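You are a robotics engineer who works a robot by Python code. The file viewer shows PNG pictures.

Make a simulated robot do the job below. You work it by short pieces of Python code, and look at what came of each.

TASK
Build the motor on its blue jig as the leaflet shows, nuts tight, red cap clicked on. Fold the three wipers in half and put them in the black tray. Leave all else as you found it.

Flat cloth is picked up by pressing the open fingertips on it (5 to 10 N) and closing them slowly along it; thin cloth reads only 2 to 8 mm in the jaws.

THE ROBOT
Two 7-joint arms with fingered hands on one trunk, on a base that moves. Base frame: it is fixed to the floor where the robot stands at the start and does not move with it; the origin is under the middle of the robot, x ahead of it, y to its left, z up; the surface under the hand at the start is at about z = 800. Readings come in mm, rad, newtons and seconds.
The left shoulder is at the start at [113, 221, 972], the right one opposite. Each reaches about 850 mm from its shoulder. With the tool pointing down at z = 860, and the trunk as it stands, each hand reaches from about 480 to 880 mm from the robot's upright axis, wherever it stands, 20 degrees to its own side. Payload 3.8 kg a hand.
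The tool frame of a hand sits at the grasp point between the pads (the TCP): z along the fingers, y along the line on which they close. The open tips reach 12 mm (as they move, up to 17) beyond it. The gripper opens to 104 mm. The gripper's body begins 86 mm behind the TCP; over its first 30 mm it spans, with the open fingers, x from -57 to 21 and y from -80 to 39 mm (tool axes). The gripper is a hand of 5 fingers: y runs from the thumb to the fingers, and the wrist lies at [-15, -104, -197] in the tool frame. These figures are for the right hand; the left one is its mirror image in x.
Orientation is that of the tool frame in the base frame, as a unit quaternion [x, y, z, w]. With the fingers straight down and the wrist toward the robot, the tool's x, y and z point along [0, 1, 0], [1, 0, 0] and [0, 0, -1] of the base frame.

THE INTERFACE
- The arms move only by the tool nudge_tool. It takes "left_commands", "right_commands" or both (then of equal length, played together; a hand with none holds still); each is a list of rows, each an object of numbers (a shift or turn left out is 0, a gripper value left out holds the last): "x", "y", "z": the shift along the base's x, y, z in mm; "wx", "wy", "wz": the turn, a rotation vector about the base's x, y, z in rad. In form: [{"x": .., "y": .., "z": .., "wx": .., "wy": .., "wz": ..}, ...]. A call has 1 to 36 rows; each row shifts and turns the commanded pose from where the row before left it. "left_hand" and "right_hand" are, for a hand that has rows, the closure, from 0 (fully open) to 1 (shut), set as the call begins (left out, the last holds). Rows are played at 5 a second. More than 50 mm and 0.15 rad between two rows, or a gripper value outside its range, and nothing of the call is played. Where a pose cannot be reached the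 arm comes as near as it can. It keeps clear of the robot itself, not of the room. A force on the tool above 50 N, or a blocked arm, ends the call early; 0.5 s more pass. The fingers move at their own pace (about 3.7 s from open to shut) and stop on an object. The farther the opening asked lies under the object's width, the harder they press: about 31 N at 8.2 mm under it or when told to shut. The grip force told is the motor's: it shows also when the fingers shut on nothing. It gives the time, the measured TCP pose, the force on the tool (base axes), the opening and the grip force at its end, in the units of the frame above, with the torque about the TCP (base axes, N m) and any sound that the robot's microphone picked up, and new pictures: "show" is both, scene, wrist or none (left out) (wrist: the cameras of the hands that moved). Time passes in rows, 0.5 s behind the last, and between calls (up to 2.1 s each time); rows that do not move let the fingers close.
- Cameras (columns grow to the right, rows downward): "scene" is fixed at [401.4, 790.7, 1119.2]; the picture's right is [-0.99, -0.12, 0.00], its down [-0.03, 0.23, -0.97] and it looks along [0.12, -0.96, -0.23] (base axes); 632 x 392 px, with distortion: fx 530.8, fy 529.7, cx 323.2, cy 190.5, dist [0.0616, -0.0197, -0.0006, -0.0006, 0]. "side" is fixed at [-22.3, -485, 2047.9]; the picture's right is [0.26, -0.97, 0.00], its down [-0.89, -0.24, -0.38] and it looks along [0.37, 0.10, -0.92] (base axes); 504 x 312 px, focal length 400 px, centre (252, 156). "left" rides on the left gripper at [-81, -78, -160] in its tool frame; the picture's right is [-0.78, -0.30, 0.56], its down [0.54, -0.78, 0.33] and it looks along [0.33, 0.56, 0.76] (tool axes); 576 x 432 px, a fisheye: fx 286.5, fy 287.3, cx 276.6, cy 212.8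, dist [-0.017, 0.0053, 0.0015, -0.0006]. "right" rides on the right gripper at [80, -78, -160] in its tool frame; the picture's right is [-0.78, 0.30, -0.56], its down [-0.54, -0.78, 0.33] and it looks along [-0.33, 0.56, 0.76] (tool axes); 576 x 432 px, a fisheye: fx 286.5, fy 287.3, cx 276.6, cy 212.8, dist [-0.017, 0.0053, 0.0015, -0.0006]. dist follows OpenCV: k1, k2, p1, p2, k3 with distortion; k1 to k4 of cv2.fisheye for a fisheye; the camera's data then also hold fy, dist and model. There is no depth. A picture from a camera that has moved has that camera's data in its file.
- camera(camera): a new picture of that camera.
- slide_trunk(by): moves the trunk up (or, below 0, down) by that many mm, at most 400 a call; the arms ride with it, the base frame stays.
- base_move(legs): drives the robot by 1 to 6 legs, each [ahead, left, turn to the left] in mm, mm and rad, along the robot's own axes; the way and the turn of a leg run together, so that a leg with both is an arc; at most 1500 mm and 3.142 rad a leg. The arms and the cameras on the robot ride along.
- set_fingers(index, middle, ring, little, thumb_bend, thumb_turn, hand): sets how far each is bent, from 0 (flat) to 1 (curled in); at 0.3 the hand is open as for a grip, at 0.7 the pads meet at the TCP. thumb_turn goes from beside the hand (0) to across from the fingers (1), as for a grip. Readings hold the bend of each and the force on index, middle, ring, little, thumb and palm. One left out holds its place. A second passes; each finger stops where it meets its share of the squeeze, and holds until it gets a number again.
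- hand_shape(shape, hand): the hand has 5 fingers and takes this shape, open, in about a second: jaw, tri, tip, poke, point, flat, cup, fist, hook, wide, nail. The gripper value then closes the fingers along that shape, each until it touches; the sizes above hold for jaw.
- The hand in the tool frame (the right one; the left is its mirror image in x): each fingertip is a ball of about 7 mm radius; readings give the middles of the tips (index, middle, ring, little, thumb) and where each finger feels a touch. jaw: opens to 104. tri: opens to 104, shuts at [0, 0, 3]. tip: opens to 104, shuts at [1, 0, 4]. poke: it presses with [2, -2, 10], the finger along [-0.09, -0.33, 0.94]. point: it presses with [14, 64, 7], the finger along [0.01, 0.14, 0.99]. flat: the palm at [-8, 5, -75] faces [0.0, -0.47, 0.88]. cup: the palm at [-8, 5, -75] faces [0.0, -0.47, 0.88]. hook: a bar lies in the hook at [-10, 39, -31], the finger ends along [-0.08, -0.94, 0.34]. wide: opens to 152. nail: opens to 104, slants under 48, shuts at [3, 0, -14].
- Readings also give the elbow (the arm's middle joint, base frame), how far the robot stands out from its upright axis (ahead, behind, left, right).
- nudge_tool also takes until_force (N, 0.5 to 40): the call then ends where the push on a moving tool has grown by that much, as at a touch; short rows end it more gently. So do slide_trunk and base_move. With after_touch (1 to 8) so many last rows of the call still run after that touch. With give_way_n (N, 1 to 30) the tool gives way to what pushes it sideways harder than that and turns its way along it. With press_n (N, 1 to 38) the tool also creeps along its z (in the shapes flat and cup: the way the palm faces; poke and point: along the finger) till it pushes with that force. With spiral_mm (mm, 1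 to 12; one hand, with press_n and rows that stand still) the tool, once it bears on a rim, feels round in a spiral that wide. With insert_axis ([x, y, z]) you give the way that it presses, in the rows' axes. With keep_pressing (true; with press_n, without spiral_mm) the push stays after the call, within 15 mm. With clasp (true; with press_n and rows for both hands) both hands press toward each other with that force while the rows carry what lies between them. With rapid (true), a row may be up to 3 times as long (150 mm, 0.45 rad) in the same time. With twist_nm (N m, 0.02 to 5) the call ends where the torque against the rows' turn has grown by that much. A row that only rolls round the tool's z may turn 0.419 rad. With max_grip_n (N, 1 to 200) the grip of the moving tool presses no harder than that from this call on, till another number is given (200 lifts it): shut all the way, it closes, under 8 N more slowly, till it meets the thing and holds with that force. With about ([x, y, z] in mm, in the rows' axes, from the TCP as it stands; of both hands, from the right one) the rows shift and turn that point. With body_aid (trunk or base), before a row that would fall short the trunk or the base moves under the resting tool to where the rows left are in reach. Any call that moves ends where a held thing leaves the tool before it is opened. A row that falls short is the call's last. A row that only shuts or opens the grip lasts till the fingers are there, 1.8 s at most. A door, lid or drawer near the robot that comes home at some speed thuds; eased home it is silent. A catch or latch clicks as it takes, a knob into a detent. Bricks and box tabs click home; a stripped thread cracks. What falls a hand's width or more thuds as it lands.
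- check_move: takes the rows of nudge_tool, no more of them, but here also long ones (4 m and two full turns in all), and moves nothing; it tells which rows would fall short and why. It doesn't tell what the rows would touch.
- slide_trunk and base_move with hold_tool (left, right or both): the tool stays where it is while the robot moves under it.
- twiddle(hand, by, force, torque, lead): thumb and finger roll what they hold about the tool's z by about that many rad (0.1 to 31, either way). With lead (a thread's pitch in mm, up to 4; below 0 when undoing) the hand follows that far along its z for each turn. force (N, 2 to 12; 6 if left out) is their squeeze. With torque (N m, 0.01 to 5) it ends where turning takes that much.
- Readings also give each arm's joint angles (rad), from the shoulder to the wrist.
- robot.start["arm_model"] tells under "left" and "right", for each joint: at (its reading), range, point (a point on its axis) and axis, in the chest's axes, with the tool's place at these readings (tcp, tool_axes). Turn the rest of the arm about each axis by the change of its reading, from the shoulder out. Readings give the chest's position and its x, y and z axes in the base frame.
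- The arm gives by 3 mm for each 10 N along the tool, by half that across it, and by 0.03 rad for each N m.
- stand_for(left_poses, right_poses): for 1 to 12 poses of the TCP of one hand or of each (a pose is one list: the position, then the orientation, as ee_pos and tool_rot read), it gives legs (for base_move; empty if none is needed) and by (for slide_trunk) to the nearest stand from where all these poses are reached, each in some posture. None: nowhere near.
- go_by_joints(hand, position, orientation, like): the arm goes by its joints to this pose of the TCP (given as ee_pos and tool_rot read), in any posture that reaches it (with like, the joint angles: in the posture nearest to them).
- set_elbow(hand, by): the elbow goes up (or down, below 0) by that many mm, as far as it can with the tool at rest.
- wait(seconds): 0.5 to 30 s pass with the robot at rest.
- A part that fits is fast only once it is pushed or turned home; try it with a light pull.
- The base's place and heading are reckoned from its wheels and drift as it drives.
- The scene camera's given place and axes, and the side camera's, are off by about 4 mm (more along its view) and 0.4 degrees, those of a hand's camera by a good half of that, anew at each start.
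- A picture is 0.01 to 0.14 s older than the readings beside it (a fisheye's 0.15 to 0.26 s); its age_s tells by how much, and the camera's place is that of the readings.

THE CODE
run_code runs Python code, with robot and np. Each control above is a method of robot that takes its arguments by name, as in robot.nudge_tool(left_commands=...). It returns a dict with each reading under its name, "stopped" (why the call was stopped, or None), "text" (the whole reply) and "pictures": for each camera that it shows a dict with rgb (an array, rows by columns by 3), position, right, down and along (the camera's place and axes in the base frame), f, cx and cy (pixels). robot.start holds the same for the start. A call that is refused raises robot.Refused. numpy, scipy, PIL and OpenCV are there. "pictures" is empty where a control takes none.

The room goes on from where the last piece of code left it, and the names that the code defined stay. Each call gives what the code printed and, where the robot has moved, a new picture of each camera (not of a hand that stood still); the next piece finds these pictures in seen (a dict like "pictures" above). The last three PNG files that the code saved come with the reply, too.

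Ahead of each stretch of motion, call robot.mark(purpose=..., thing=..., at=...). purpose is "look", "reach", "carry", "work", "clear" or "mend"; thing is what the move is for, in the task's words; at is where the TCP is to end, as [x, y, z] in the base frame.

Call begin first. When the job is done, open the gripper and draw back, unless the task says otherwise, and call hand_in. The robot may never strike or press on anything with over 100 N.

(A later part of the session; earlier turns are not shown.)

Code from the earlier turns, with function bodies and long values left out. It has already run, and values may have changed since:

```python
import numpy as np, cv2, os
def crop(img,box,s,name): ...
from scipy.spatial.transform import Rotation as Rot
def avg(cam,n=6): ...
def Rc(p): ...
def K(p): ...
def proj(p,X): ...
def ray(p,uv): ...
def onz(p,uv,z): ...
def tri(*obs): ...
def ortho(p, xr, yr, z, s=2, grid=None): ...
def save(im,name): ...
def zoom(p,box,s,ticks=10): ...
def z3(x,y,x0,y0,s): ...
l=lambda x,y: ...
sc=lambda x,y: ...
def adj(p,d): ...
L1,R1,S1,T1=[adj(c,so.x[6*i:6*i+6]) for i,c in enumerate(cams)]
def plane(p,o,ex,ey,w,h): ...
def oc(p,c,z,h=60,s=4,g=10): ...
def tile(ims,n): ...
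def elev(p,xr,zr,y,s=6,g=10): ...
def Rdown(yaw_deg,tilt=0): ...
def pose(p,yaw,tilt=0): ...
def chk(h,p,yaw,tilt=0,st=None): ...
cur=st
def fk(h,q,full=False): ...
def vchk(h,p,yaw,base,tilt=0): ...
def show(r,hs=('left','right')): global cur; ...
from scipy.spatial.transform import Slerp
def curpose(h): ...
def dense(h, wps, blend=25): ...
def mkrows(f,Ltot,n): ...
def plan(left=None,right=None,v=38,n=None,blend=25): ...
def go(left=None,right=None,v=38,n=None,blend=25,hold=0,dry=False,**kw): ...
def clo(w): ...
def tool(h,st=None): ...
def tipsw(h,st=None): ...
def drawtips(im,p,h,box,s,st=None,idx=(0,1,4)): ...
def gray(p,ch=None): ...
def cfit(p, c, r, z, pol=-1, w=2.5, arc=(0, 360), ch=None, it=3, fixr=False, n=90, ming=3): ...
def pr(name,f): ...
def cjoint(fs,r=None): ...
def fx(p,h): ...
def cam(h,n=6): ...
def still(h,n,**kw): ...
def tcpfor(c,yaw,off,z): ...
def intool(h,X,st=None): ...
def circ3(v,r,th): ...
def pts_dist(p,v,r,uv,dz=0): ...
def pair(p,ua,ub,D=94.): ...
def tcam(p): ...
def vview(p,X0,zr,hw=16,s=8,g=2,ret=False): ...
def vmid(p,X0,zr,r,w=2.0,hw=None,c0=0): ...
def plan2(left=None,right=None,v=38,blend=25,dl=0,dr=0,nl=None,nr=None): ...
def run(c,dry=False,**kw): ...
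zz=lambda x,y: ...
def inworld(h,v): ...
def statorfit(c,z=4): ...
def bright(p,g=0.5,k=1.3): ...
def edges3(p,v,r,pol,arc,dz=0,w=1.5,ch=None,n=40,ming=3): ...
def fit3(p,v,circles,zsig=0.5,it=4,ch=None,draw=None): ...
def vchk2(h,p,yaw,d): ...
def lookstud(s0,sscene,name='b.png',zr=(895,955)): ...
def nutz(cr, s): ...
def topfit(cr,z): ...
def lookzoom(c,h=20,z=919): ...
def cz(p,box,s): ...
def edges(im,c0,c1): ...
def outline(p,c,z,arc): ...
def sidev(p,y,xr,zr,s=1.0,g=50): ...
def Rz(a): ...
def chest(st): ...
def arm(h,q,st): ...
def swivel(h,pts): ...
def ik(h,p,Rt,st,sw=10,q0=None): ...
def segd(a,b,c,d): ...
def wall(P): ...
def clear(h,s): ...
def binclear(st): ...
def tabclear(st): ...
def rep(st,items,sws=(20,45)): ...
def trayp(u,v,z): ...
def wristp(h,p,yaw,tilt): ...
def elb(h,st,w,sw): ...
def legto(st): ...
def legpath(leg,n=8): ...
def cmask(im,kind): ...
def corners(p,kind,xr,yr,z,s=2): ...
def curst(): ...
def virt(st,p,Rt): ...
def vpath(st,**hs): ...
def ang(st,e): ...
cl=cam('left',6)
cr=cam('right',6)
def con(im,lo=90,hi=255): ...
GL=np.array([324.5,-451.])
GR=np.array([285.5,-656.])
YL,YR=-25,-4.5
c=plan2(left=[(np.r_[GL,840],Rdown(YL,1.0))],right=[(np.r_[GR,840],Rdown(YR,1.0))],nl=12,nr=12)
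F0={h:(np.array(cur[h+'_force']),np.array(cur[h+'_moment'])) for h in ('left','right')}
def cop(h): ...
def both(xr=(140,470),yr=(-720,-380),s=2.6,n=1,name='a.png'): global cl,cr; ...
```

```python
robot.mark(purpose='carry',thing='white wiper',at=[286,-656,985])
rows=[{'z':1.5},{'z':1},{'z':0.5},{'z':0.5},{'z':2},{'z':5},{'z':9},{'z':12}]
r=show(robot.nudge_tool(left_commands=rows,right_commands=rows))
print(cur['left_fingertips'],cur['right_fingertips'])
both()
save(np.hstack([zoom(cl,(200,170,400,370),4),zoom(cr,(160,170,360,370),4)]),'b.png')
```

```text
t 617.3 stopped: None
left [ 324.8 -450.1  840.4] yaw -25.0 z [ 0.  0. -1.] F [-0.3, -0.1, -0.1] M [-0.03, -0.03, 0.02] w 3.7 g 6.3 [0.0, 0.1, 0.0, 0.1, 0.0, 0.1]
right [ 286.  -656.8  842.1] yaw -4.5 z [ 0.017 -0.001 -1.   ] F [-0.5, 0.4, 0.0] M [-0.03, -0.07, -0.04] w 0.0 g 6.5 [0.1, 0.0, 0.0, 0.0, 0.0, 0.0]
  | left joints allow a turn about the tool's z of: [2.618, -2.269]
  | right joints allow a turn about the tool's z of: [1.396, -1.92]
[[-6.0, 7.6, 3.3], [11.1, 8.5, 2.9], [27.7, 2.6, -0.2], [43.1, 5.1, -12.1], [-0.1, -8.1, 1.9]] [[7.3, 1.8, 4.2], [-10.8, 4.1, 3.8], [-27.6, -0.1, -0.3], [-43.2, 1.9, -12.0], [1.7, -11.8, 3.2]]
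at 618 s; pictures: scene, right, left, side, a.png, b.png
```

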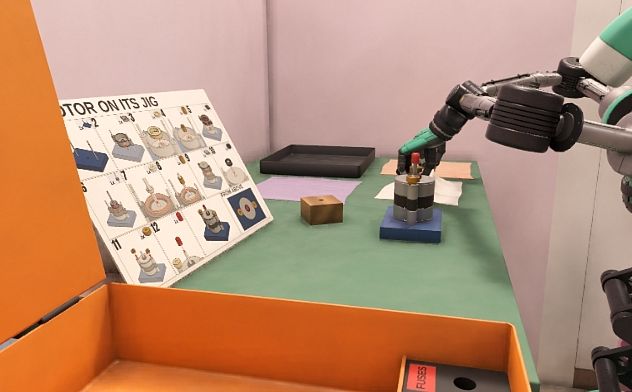

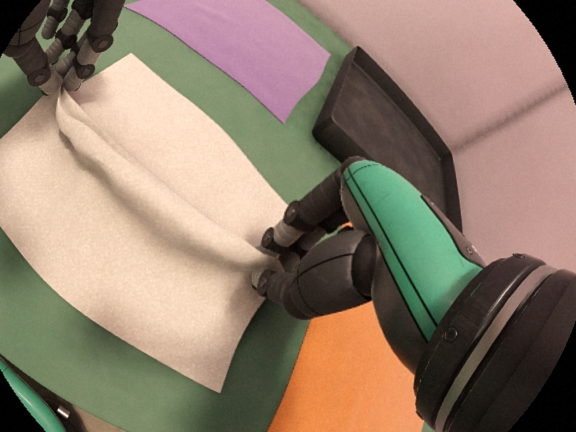

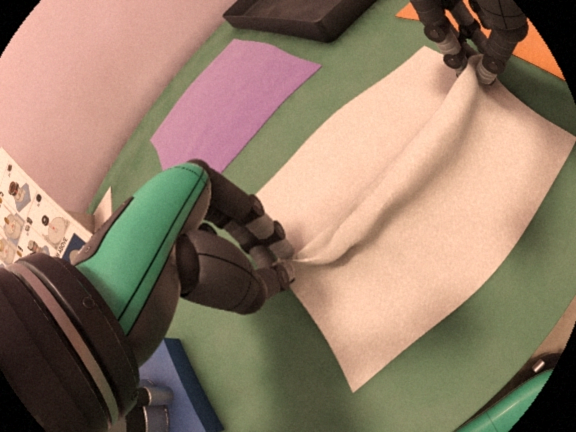

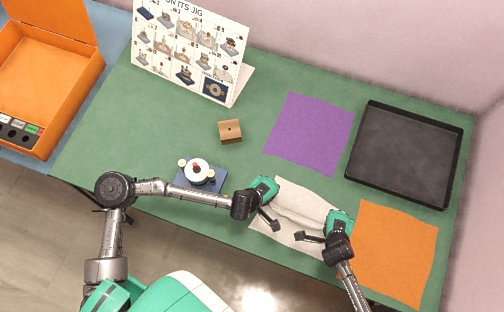

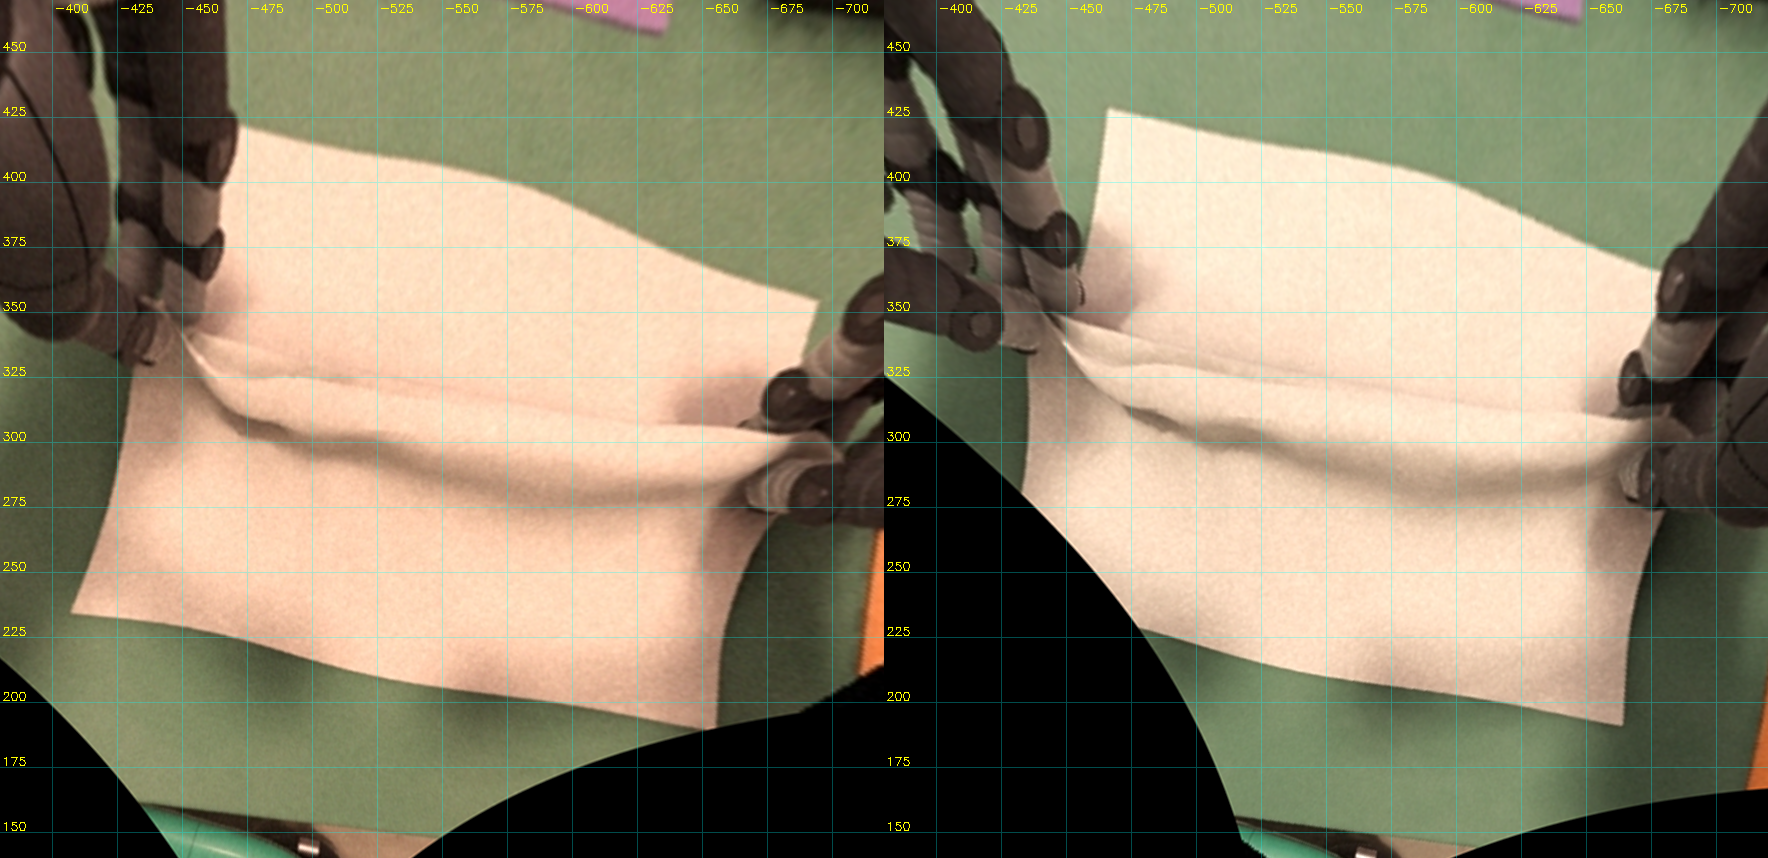

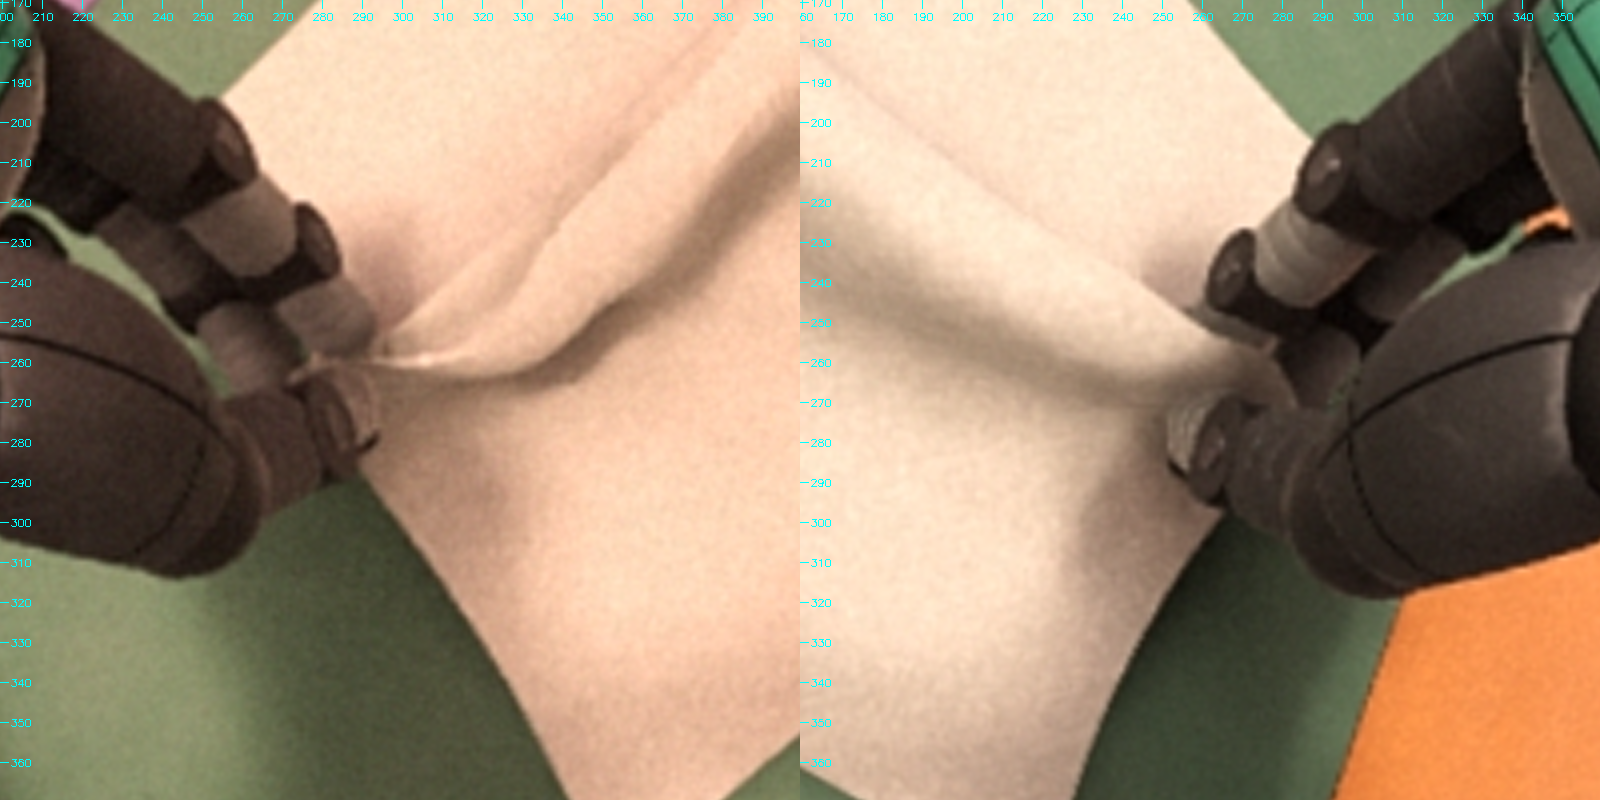

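```python
rows=[{'z':10},{'z':16},{'z':20},{'z':20},{'z':20},{'z':20},{'z':16},{'z':10}]
r=show(robot.nudge_tool(left_commands=rows,right_commands=rows))
print(cur['left_fingertips'],cur['right_fingertips'],cur['right_elbow'],cur['right_joint angles'])
cl=cam('left',1); cr=cam('right',1); cs=dict(S1,rgb=avg('scene',1)['rgb'])
save(np.hstack([cv2.resize(cl['rgb'],None,fx=1.6,fy=1.6),cv2.resize(cr['rgb'],None,fx=1.6,fy=1.6)]),'a.png')
save(zoom(cs,(370,80,490,210),7),'b.png')
```

```text
t 619.6 stopped: None
left [ 324.8 -449.6  971.9] yaw -25.2 z [-0.001  0.002 -1.   ] F [-0.3, 0.3, -0.1] M [-0.07, -0.04, 0.0] w 3.7 g 5.9 [0.1, 0.0, 0.1, 0.0, 0.0, 0.0]
right [ 285.8 -656.2  974.8] yaw -4.5 z [ 0.017  0.002 -1.   ] F [-0.3, 0.7, -0.4] M [-0.08, -0.07, -0.05] w 0.1 g 6.2 [0.0, 0.1, 0.1, 0.1, 0.1, 0.0]
  | left joints allow a turn about the tool's z of: [2.094, -1.745]
  | right joints allow a turn about the tool's z of: [1.222, -1.571]
[[-6.0, 7.8, 4.0], [11.5, 8.5, 3.7], [27.9, 2.3, 0.7], [42.2, 4.0, -12.3], [0.4, -7.0, 2.3]] [[6.5, 3.3, 3.8], [-10.8, 4.1, 3.8], [-27.6, -0.1, -0.3], [-43.2, 1.9, -12.0], [1.7, -11.8, 3.2]] [-119.1, -794.9, 1111.2] [-0.37, 2.248, 1.121, 1.747, 1.716, -1.154, 0.635]
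at 621 s; pictures: scene, right, left, side, a.png, b.png
```

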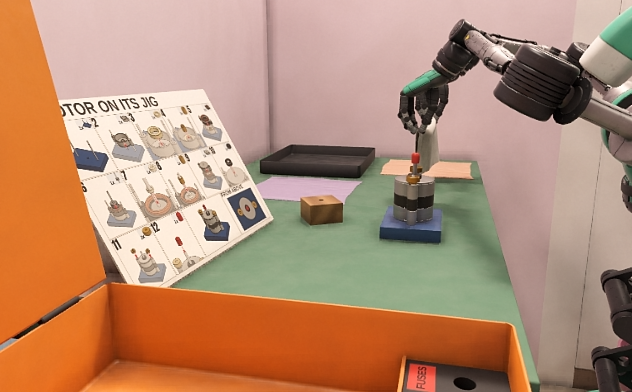

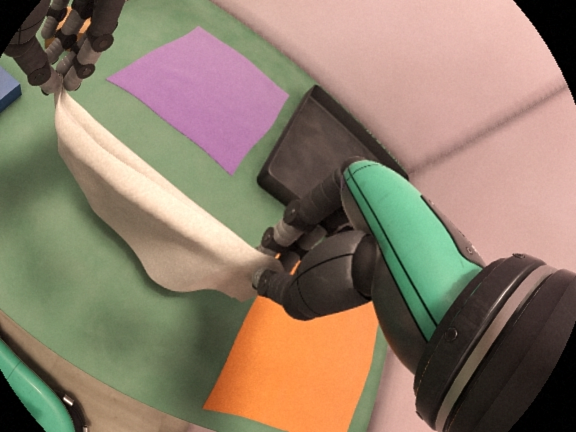

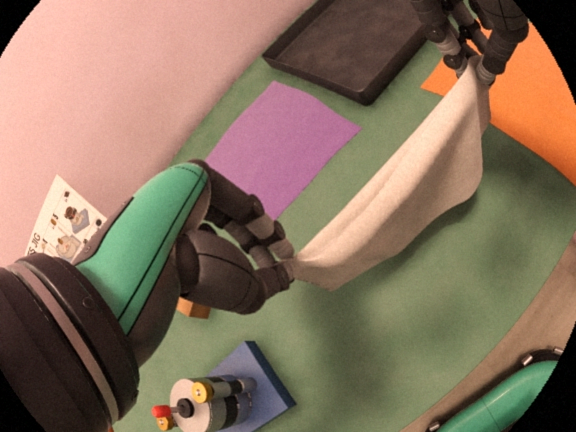

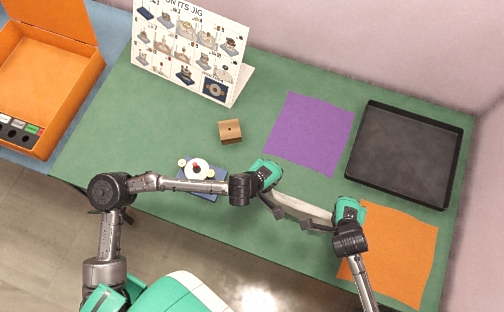

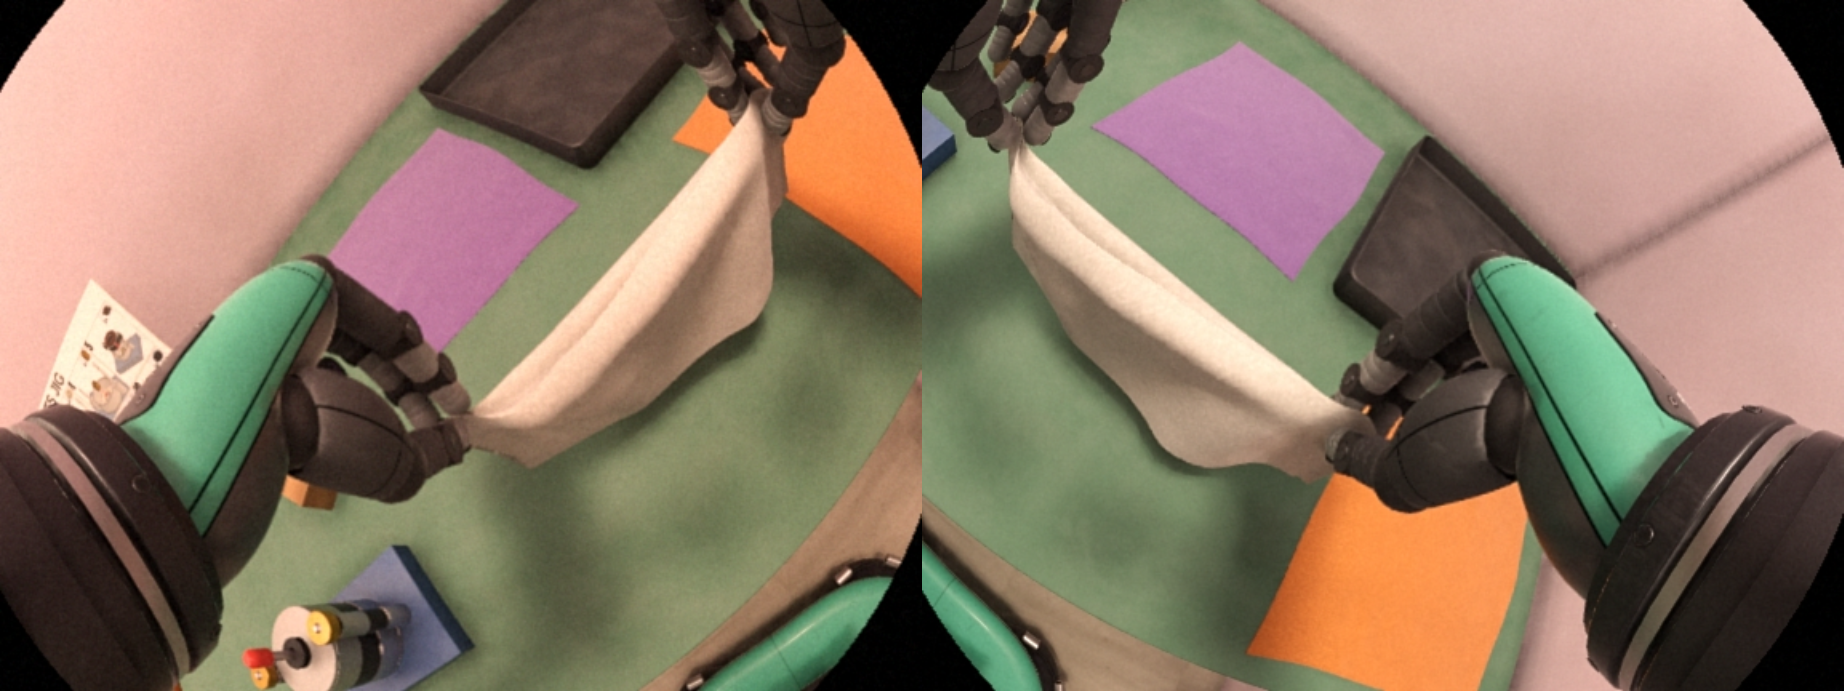

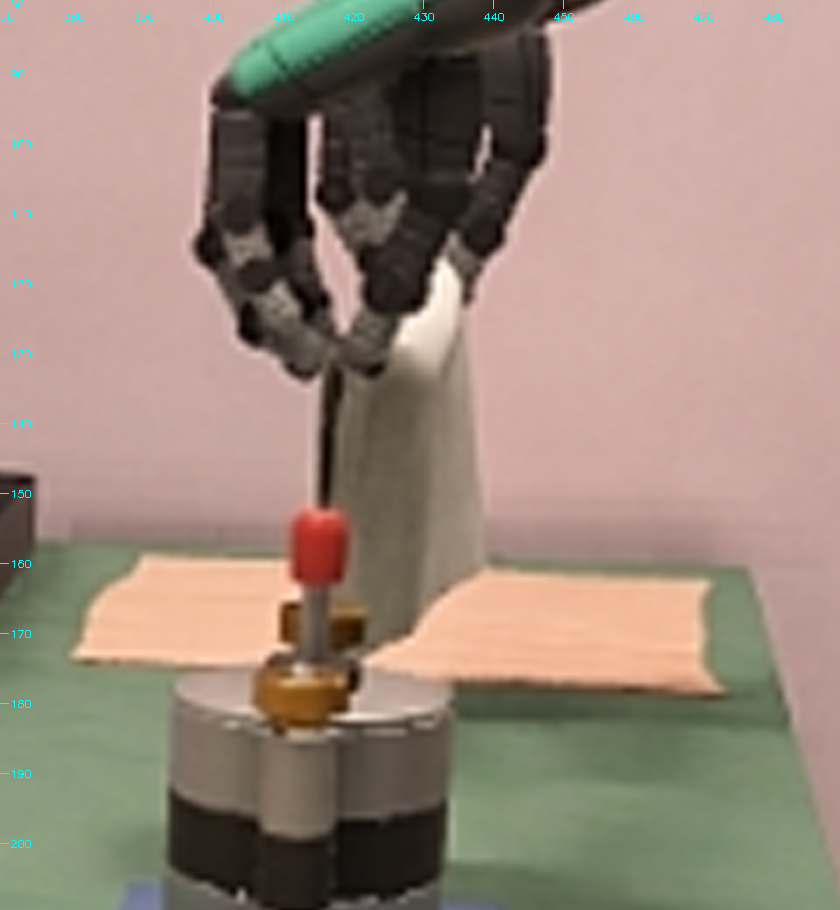

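```python
def legtrue(a,st):
    dth=np.radians(st[2]-a[2]); d=Rz(-a[2]).apply([st[0]-a[0],st[1]-a[1],0]); k=1 if abs(dth)<1e-4 else (dth/2)/np.sin(dth/2)
    v=Rot.from_euler('z',-dth/2).apply(d)*k; return [float(v[0]),float(v[1]),float(dth)]
TS=(-251,-313,-14.5); T=(-82,-368,-17)
print(cur['left_elbow'],legtrue(TS,T))
robot.mark(purpose='carry',thing='white wiper',at=[650,-945,930])
r=show(robot.base_move(legs=[legtrue(TS,T)]))
print(curst(),cur['left_elbow'],cur['right_elbow'])
cl=cam('left',2); cr=cam('right',2); ct=dict(T1,rgb=avg('side',2)['rgb'])
save(np.hstack([ortho(x,(400,850),(-1080,-620),835,1.35,50) for x in (cl,cr,ct)]),'a.png')
```

```text
[179.9, -77.9, 1088.1] [177.59824778463613, -7.062162187760398, -0.04363323129985824]
t 623.5 stopped: None
left [ 486.5 -534.4  972.2] yaw -27.7 z [ 0.  0. -1.] F [-0.5, 0.2, -0.1] M [-0.06, -0.06, -0.01] w 3.7 g 5.9 [0.0, 0.0, 0.0, 0.0, 0.0, 0.0]
right [ 437.8 -738.9  974.2] yaw -7.1 z [ 0.017  0.002 -1.   ] F [-0.6, 0.1, 0.1] M [0.0, -0.08, -0.01] w 0.1 g 5.7 [0.1, 0.0, 0.0, 0.1, 0.0, 0.0]
(-86.2, -366.9, np.float64(-18.50653678272559)) [359.0, -156.2, 1088.1] [27.1, -859.9, 1111.1]
at 624 s; pictures: scene, right, left, side, a.png
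```

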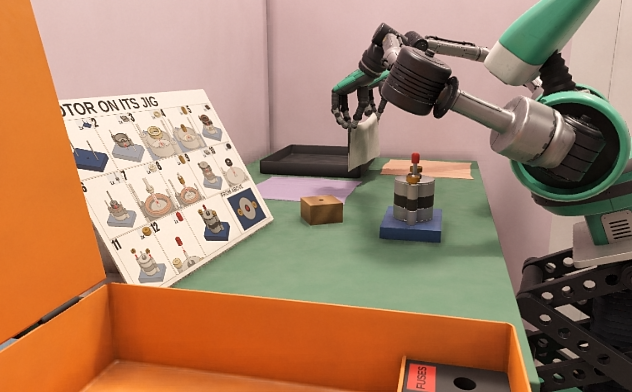

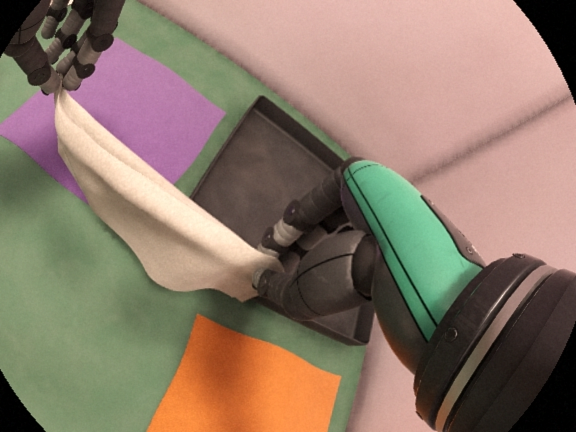

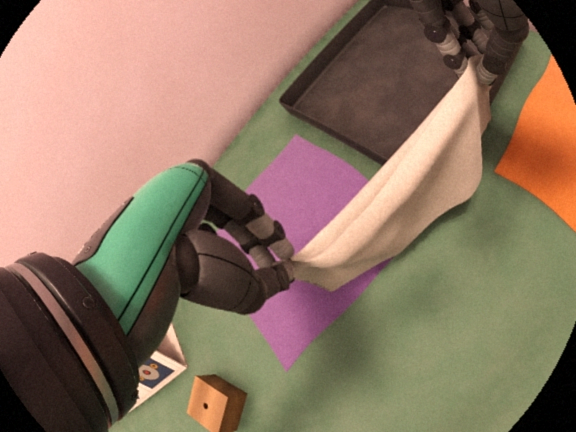

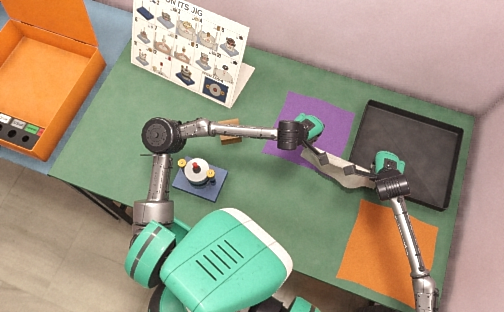

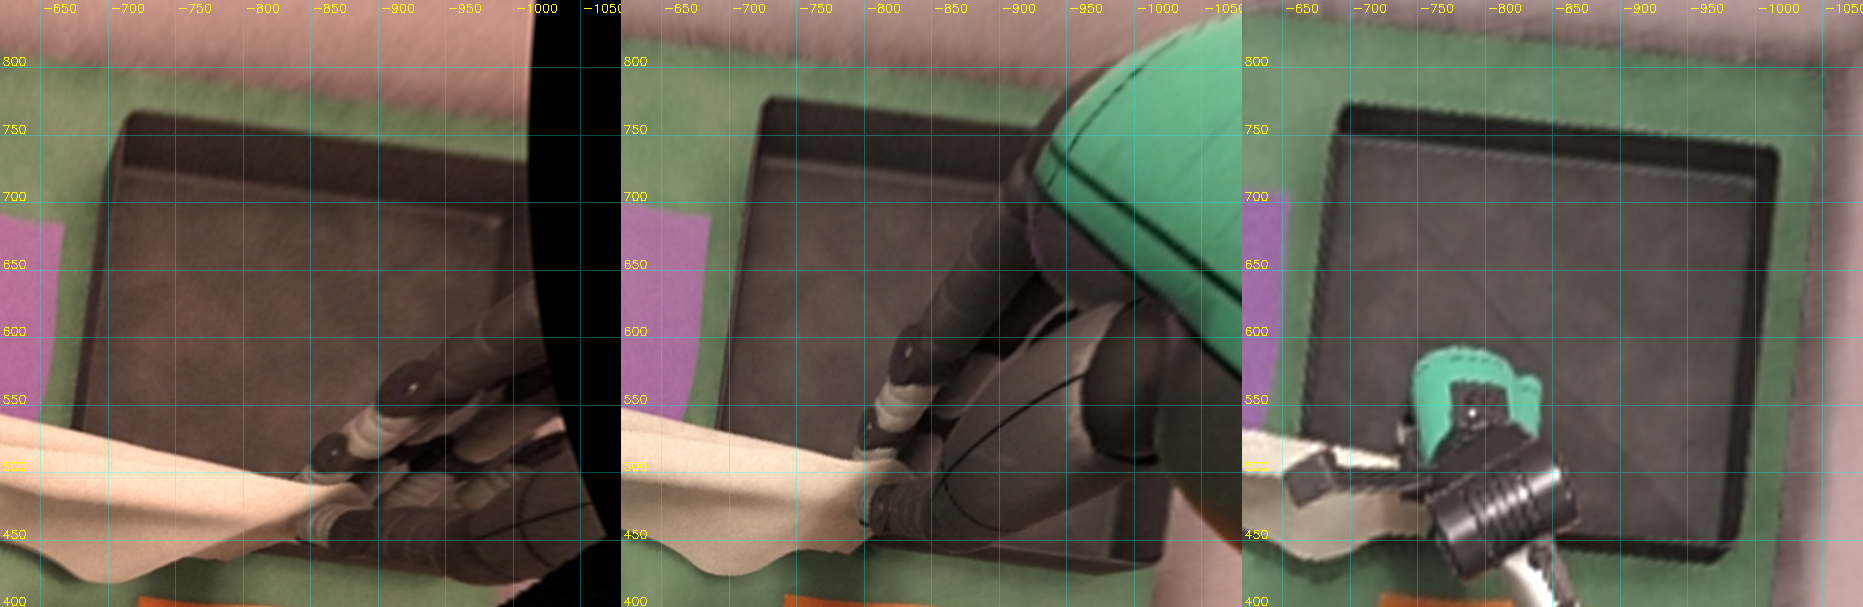

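```python
TCs={'left':np.array([600,-861.]),'right':np.array([605,-871.])}; PHI=-7.6
def uvv(phi): return np.array([np.cos(np.radians(phi)),np.sin(np.radians(phi))]),np.array([-np.sin(np.radians(phi)),np.cos(np.radians(phi))])
def tp(h,u,v,z): a,b=uvv(PHI); return np.r_[TCs[h]+u*a+v*b,z+(2 if h=='right' else 0)]
def Rt(yaw,tilt,phi=None):
    b=uvv(PHI if phi is None else phi)[1]; return Rot.from_rotvec(-np.radians(tilt)*np.r_[b,0])*Rdown(yaw)
def lay(u,z,tilt,vl=103,vr=-99,yl=-29,yr=-9,sk=2): return (tp('left',u+sk,vl,z),Rt(yl,tilt)),(tp('right',u-sk,vr,z),Rt(yr,tilt))
OD=dict(odom=(-86.2,-366.9,-18.5),true=(-90,-357,-17.1))
def tru(P):
    o,t=OD['odom'],OD['true']; return np.array([t[0],t[1],0])+Rz(t[2]-o[2]).apply(np.array(P)-[o[0],o[1],0])
print('hang',[ (cs_:=None) or (S1['position']+ray(S1,u)*((y-S1['position'][1])/ray(S1,u)[1])).round() for u,y in (((349,170),-490),((350,130),-515),((378,156),-740))])
wp=[lay(30,968,25),lay(45,940,30),lay(30,917,28),lay(-10,885,24),lay(-50,852,19),lay(-80,828,15)]
q={h:np.array(cur[h+'_joint angles']) for h in('left','right')}
for w in wp:
    for h,(p_,R_) in zip(('left','right'),w):
        s=ik(h,p_,R_,curst(),20,q[h]); q[h]=s['q']; print(h,'err %.0f d %.0f sw %.0f'%(s['err'],s['d'],s['sw']),s['pts'][3].round(),(int(wall(tru(s['pts'][3])))-85,int(wall(tru(s['pts'][5])))-60) if h=='right' else clear(h,s),s['q'].round(2))
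c=plan2(left=[w[0] for w in wp],right=[w[1] for w in wp],nl=22,nr=22); run(c,dry=True)
```

```text
hang [array([ 492., -490.,  863.]), array([ 492., -515.,  959.]), array([ 425., -740.,  856.])]
left err 24 d 620 sw 15 [ 291. -395. 1036.] {'up-mot': 128, 'elb-mot': 117, 'fore-mot': 162} [ 2.21 -0.35 -1.7   0.38  1.09 -0.85  0.73]
right err 8 d 607 sw 8 [ 135. -829. 1040.] (111, 45) [-0.89  2.52  1.33  0.64  1.99 -0.64 -0.25]
left err 21 d 620 sw 14 [ 295. -396. 1017.] {'up-mot': 123, 'elb-mot': 111, 'fore-mot': 156} [ 2.14 -0.35 -1.72  0.39  0.94 -0.77  0.83]
right err 5 d 607 sw 10 [ 138. -831. 1024.] (110, 44) [-0.95  2.52  1.3   0.65  2.1  -0.49 -0.33]
left err 14 d 619 sw 15 [ 296. -396. 1013.] {'up-mot': 122, 'elb-mot': 109, 'fore-mot': 154} [ 2.13 -0.35 -1.74  0.42  0.96 -0.81  0.85]
right err 0 d 602 sw 20 [ 130. -835. 1032.] (105, 42) [-0.89  2.49  1.1   0.72  2.26 -0.46 -0.35]
left err 0 d 613 sw 20 [ 298. -393. 1016.] {'up-mot': 120, 'elb-mot': 107, 'fore-mot': 152} [ 2.14 -0.34 -1.82  0.54  1.05 -0.92  0.93]
right err 0 d 573 sw 20 [  89. -862. 1037.] (73, 42) [-0.82  2.33  1.04  1.    2.04 -0.44 -0.12]
left err 0 d 594 sw 20 [ 317. -370. 1021.] {'up-mot': 101, 'elb-mot': 83, 'fore-mot': 128} [ 2.15 -0.24 -1.82  0.81  1.04 -1.01  1.08]
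right err 0 d 548 sw 20 [  58. -877. 1038.] (55, 42) [-0.76  2.22  0.97  1.19  1.9  -0.47  0.01]
left err 0 d 580 sw 20 [ 324. -360. 1020.] {'up-mot': 94, 'elb-mot': 74, 'fore-mot': 119} [ 2.15 -0.2  -1.82  0.93  1.06 -1.05  1.15]
right err 0 d 531 sw 20 [  38. -884. 1037.] (45, 43) [-0.73  2.16  0.92  1.29  1.83 -0.5   0.08]
CHECK 22 left hand would fall short: row 12 (row 12: joint 2 at its end (1 is at the shoulder); short by 23.0 mm and 0.035 rad; the last pose is in reach with the trunk moved by 50.0 mm; with body_aid the robot looks for a place from which the rows are in reach)
left fingertips at the last pose, as now bent (base frame): [[541.0, -758.0, 826.0], [549.0, -743.0, 827.0], [551.0, -725.0, 831.0], [557.0, -713.0, 845.0], [531.0, -745.0, 824.0]]
right fingertips at the last pose, as now bent (base frame): [[516.0, -951.0, 826.0], [514.0, -969.0, 827.0], [507.0, -985.0, 829.0], [503.0, -1000.0, 841.0], [501.0, -955.0, 823.0]]
at 624 s; pictures: scene, side
```

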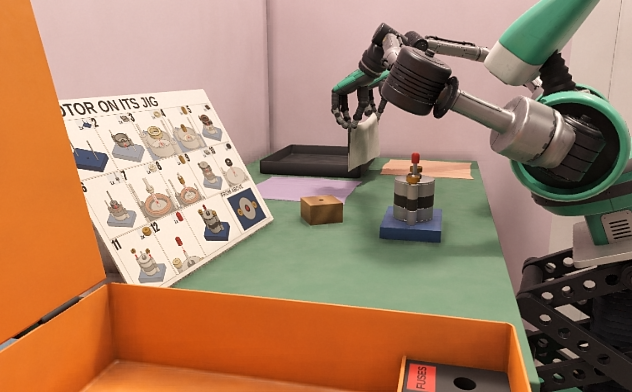

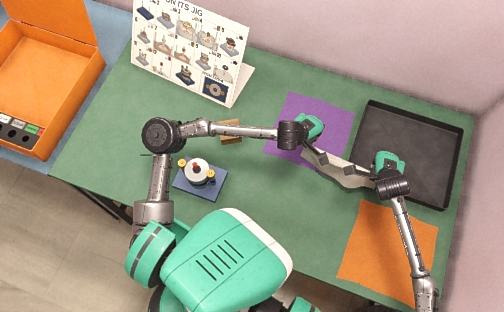

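```python
kw=dict(vl=108,vr=-94,yl=-36,yr=-10,sk=0)
wp=[lay(8,960,28,**kw),lay(28,936,33,**kw),lay(16,914,30,**kw),lay(-22,884,25,**kw),lay(-58,853,20,**kw),lay(-86,828,16,**kw)]
q={h:np.array(cur[h+'_joint angles']) for h in('left','right')}
for w in wp:
    for h,(p_,R_) in zip(('left','right'),w):
        s=ik(h,p_,R_,curst(),20,q[h]); q[h]=s['q']; print(h,'err %.0f d %.0f sw %.0f'%(s['err'],s['d'],s['sw']),s['pts'][3].round(),(int(wall(tru(s['pts'][3])))-85,int(wall(tru(s['pts'][5])))-60) if h=='right' else clear(h,s),s['q'].round(2))
c=plan2(left=[w[0] for w in wp],right=[w[1] for w in wp],nl=22,nr=22); run(c,dry=True)
```

```text
left err 2 d 619 sw 19 [ 290. -394. 1040.] {'up-mot': 129, 'elb-mot': 119, 'fore-mot': 164} [ 2.23 -0.35 -1.76  0.42  1.17 -0.85  0.63]
right err 0 d 588 sw 20 [ 105. -845. 1060.] (92, 49) [-0.75  2.43  1.04  0.87  2.13 -0.49 -0.16]
left err 2 d 619 sw 19 [ 294. -395. 1022.] {'up-mot': 124, 'elb-mot': 112, 'fore-mot': 157} [ 2.17 -0.35 -1.8   0.42  1.02 -0.76  0.73]
right err 0 d 590 sw 20 [ 114. -846. 1040.] (93, 48) [-0.84  2.44  1.07  0.85  2.19 -0.35 -0.24]
left err 0 d 615 sw 20 [ 301. -388. 1021.] {'up-mot': 117, 'elb-mot': 103, 'fore-mot': 148} [ 2.16 -0.32 -1.81  0.51  1.04 -0.8   0.77]
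right err 0 d 583 sw 20 [ 105. -852. 1038.] (85, 49) [-0.84  2.4   1.06  0.91  2.1  -0.36 -0.16]
left err 0 d 595 sw 20 [ 321. -361. 1028.] {'up-mot': 98, 'elb-mot': 79, 'fore-mot': 124} [ 2.18 -0.2  -1.81  0.79  1.01 -0.91  0.93]
right err 0 d 558 sw 20 [  73. -869. 1041.] (64, 49) [-0.78  2.28  1.    1.11  1.91 -0.4   0.03]
left err 0 d 578 sw 20 [ 330. -348. 1028.] {'up-mot': 87, 'elb-mot': 66, 'fore-mot': 111} [ 2.18 -0.15 -1.81  0.96  1.03 -0.97  1.02]
right err 0 d 536 sw 20 [  48. -880. 1040.] (51, 49) [-0.73  2.19  0.95  1.26  1.8  -0.44  0.13]
left err 0 d 566 sw 20 [ 335. -342. 1026.] {'up-mot': 81, 'elb-mot': 59, 'fore-mot': 104} [ 2.17 -0.12 -1.82  1.05  1.05 -1.    1.08]
right err 0 d 521 sw 20 [  31. -886. 1038.] (42, 49) [-0.7   2.14  0.9   1.35  1.74 -0.48  0.18]
CHECK 22 every row is in reach
left fingertips at the last pose, as now bent (base frame): [[533.0, -752.0, 826.0], [543.0, -739.0, 828.0], [547.0, -721.0, 832.0], [553.0, -710.0, 846.0], [524.0, -739.0, 825.0]]
right fingertips at the last pose, as now bent (base frame): [[513.0, -946.0, 827.0], [511.0, -964.0, 827.0], [503.0, -980.0, 829.0], [499.0, -995.0, 841.0], [497.0, -949.0, 824.0]]
at 624 s; pictures: scene, side
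```

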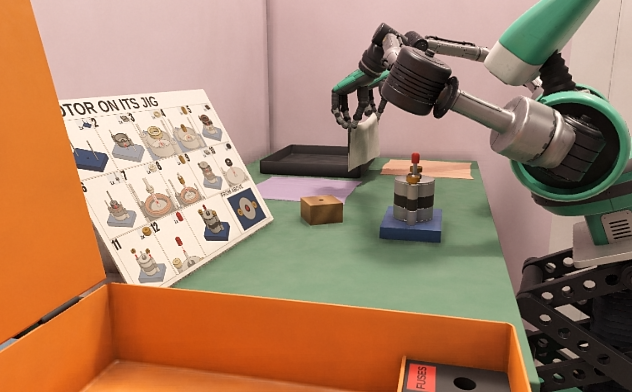

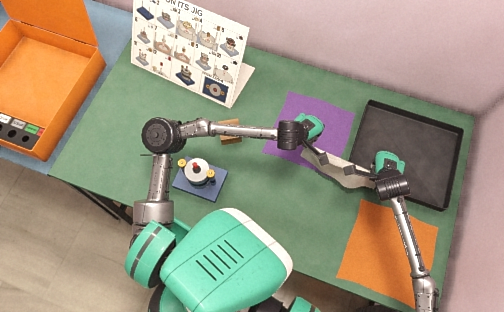

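```python
def sync(wps,n,blend=15,ease=0.3):
    P={h:[curpose(h)[0]] for h in('left','right')}; Rs={h:[curpose(h)[1]] for h in P}
    for w in wps:
        for h,(p_,R_) in zip(('left','right'),w): P[h].append(np.array(p_,float)); Rs[h].append(R_)
    seg=[max(max(np.linalg.norm(P[h][i+1]-P[h][i]),150*(Rs[h][i+1]*Rs[h][i].inv()).magnitude(),1e-3) for h in P) for i in range(len(wps))]
    s=np.r_[0,np.cumsum(seg)]; tt=np.linspace(0,1,n+1)
    v=np.minimum(1,np.minimum((tt[:-1]+.5/n)/ease,(1-tt[:-1]-.5/n)/ease)); us=np.r_[0,np.cumsum(v)]; us=np.clip(us/us[-1]*s[-1],0,s[-1]); c={}
    for h in P:
        sl=Slerp(s,Rot.from_quat([r_.as_quat() for r_ in Rs[h]])); A=np.array(P[h]); ps=[]
        for u in us:
            b=min(blend,u,s[-1]-u); uu=np.clip(u+np.linspace(-b,b,9),0,s[-1]); ps.append((np.array([np.interp(uu,s,A[:,k]).mean() for k in range(3)]),sl(u)))
        c[h+'_commands']=[dict(zip(('x','y','z','wx','wy','wz'),map(float,np.r_[pb-pa,(rb*ra.inv()).as_rotvec()]))) for (pa,ra),(pb,rb) in zip(ps[:-1],ps[1:])]
    return c
kw=dict(vl=107.5,vr=-93.5,yl=-36,yr=-10,sk=0)
robot.mark(purpose='carry',thing='white wiper',at=[float(x) for x in tp('right',-86,-94,828)])
run(sync([lay(8,960,28,**kw),lay(28,936,33,**kw)],16))
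print(cur['left_elbow'],cur['right_elbow'],int(wall(tru(cur['right_elbow'])))-85)
def look2(name='a.png',box=(270,105,400,195)):
    global cl,cr,cs,ct
    cl=cam('left',1); cr=cam('right',1); cs=dict(S1,rgb=avg('scene',1)['rgb']); ct=dict(T1,rgb=avg('side',1)['rgb'])
    save(np.hstack([cv2.resize(bright(x,.8,1.0)['rgb'],None,fx=1.6,fy=1.6,interpolation=cv2.INTER_CUBIC) for x in (cl,cr)]),name)
    save(np.hstack([zoom(cs,box,7)[:630],zoom(ct,(340,95,470,215),5.25)[:630]]),'b.png')
look2()
```

```text
t 627.9 stopped: None
left [ 642.5 -757.8  935.8] yaw -40.4 z [ 0.537 -0.073 -0.841] F [-0.4, 0.2, -0.1] M [-0.03, 0.01, -0.02] w 3.8 g 6.2 [0.0, 0.0, 0.0, 0.1, 0.0, 0.0]
right [ 620.2 -967.8  937.5] yaw -10.4 z [ 0.542 -0.07  -0.837] F [-0.1, 0.4, -0.1] M [-0.03, -0.01, -0.05] w 0.2 g 5.8 [0.1, 0.1, 0.0, 0.0, 0.0, 0.1]
  | left joints allow a turn about the tool's z of: [0.349, -0.175]
  | right joints allow a turn about the tool's z of: [0.0, 0.0]
[303.1, -392.0, 1018.9] [111.0, -854.9, 1024.1] 83
at 629 s; pictures: scene, right, left, side, a.png, b.png
```

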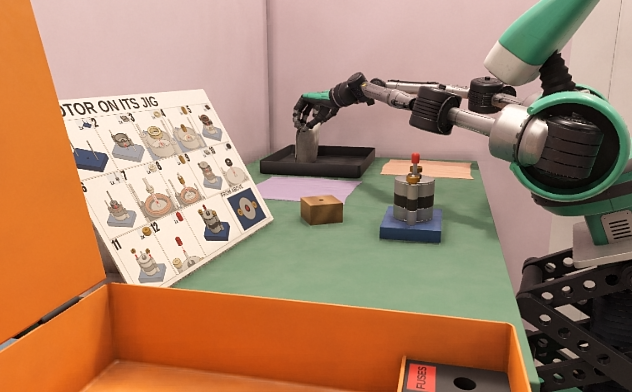

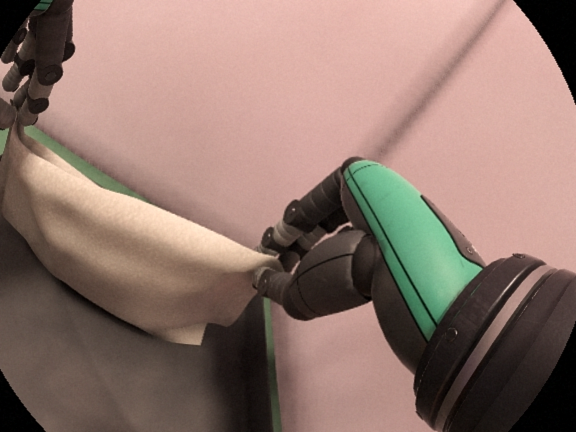

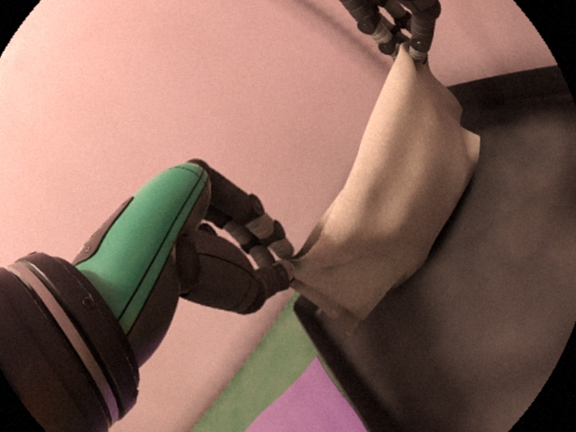

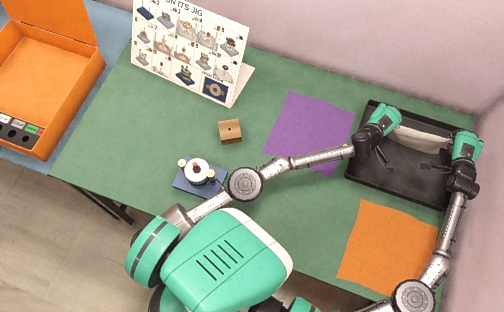

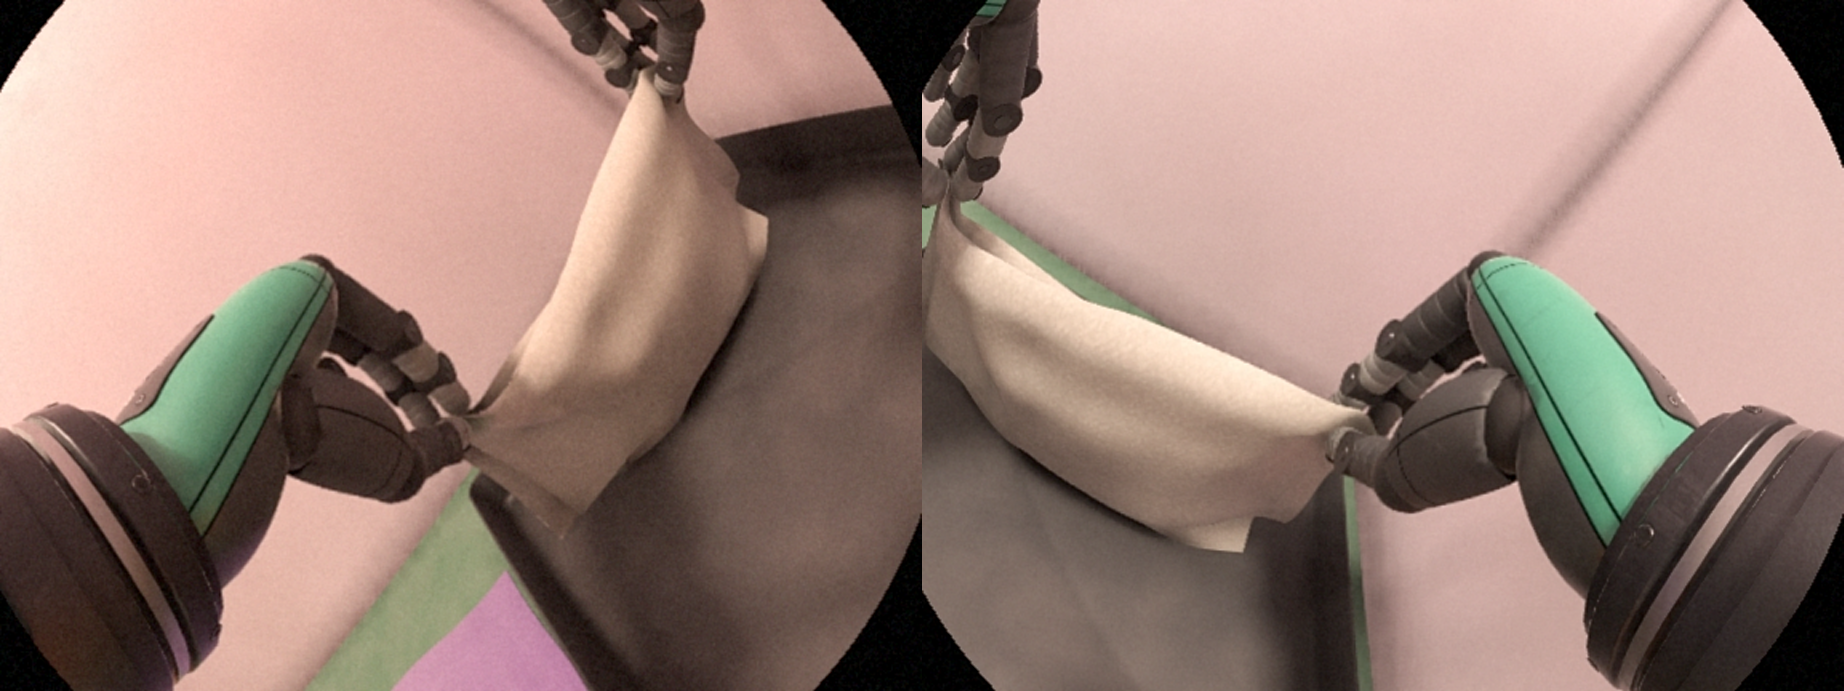

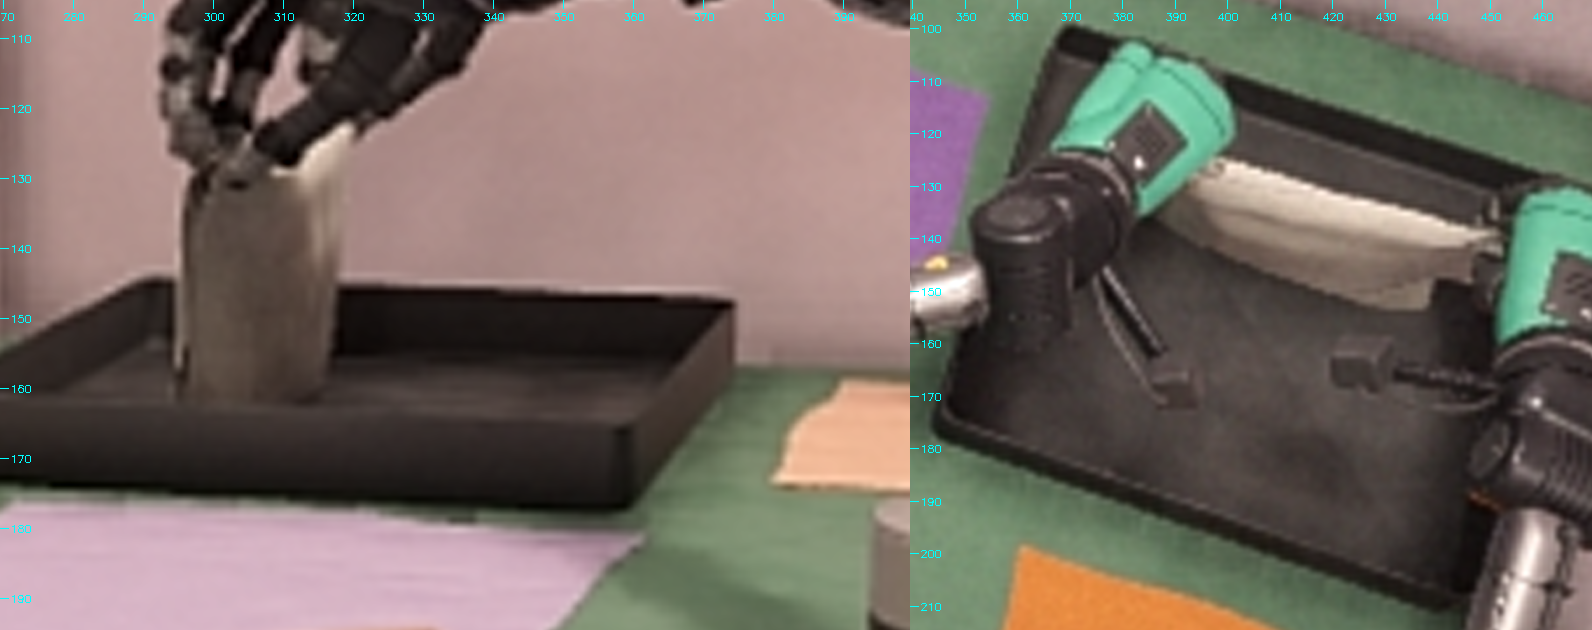

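```python
run(sync([lay(8,919,29,**kw),lay(-28,890,25,**kw),lay(-58,860,21,**kw)],12))
print(cur['left_elbow'],cur['right_elbow'],int(wall(tru(cur['right_elbow'])))-85)
look2()
```

```text
t 632.3 stopped: None
left [ 556.8 -746.6  861.1] yaw -37.8 z [ 0.359 -0.047 -0.932] F [-0.5, 0.2, 0.0] M [-0.02, -0.04, 0.0] w 3.8 g 6.4 [0.0, 0.0, 0.1, 0.1, 0.0, 0.1]
right [ 534.7 -955.7  862. ] yaw -10.0 z [ 0.357 -0.049 -0.933] F [-0.4, 0.4, 0.3] M [-0.04, -0.01, -0.05] w 0.2 g 6.2 [0.0, 0.1, 0.0, 0.0, 0.0, 0.0]
  | left joints allow a turn about the tool's z of: [1.047, -0.524]
  | right joints allow a turn about the tool's z of: [0.0, 0.0]
[342.0, -343.2, 1012.1] [42.1, -886.3, 1031.0] 44
at 632 s; pictures: scene, right, left, side, a.png, b.png
```

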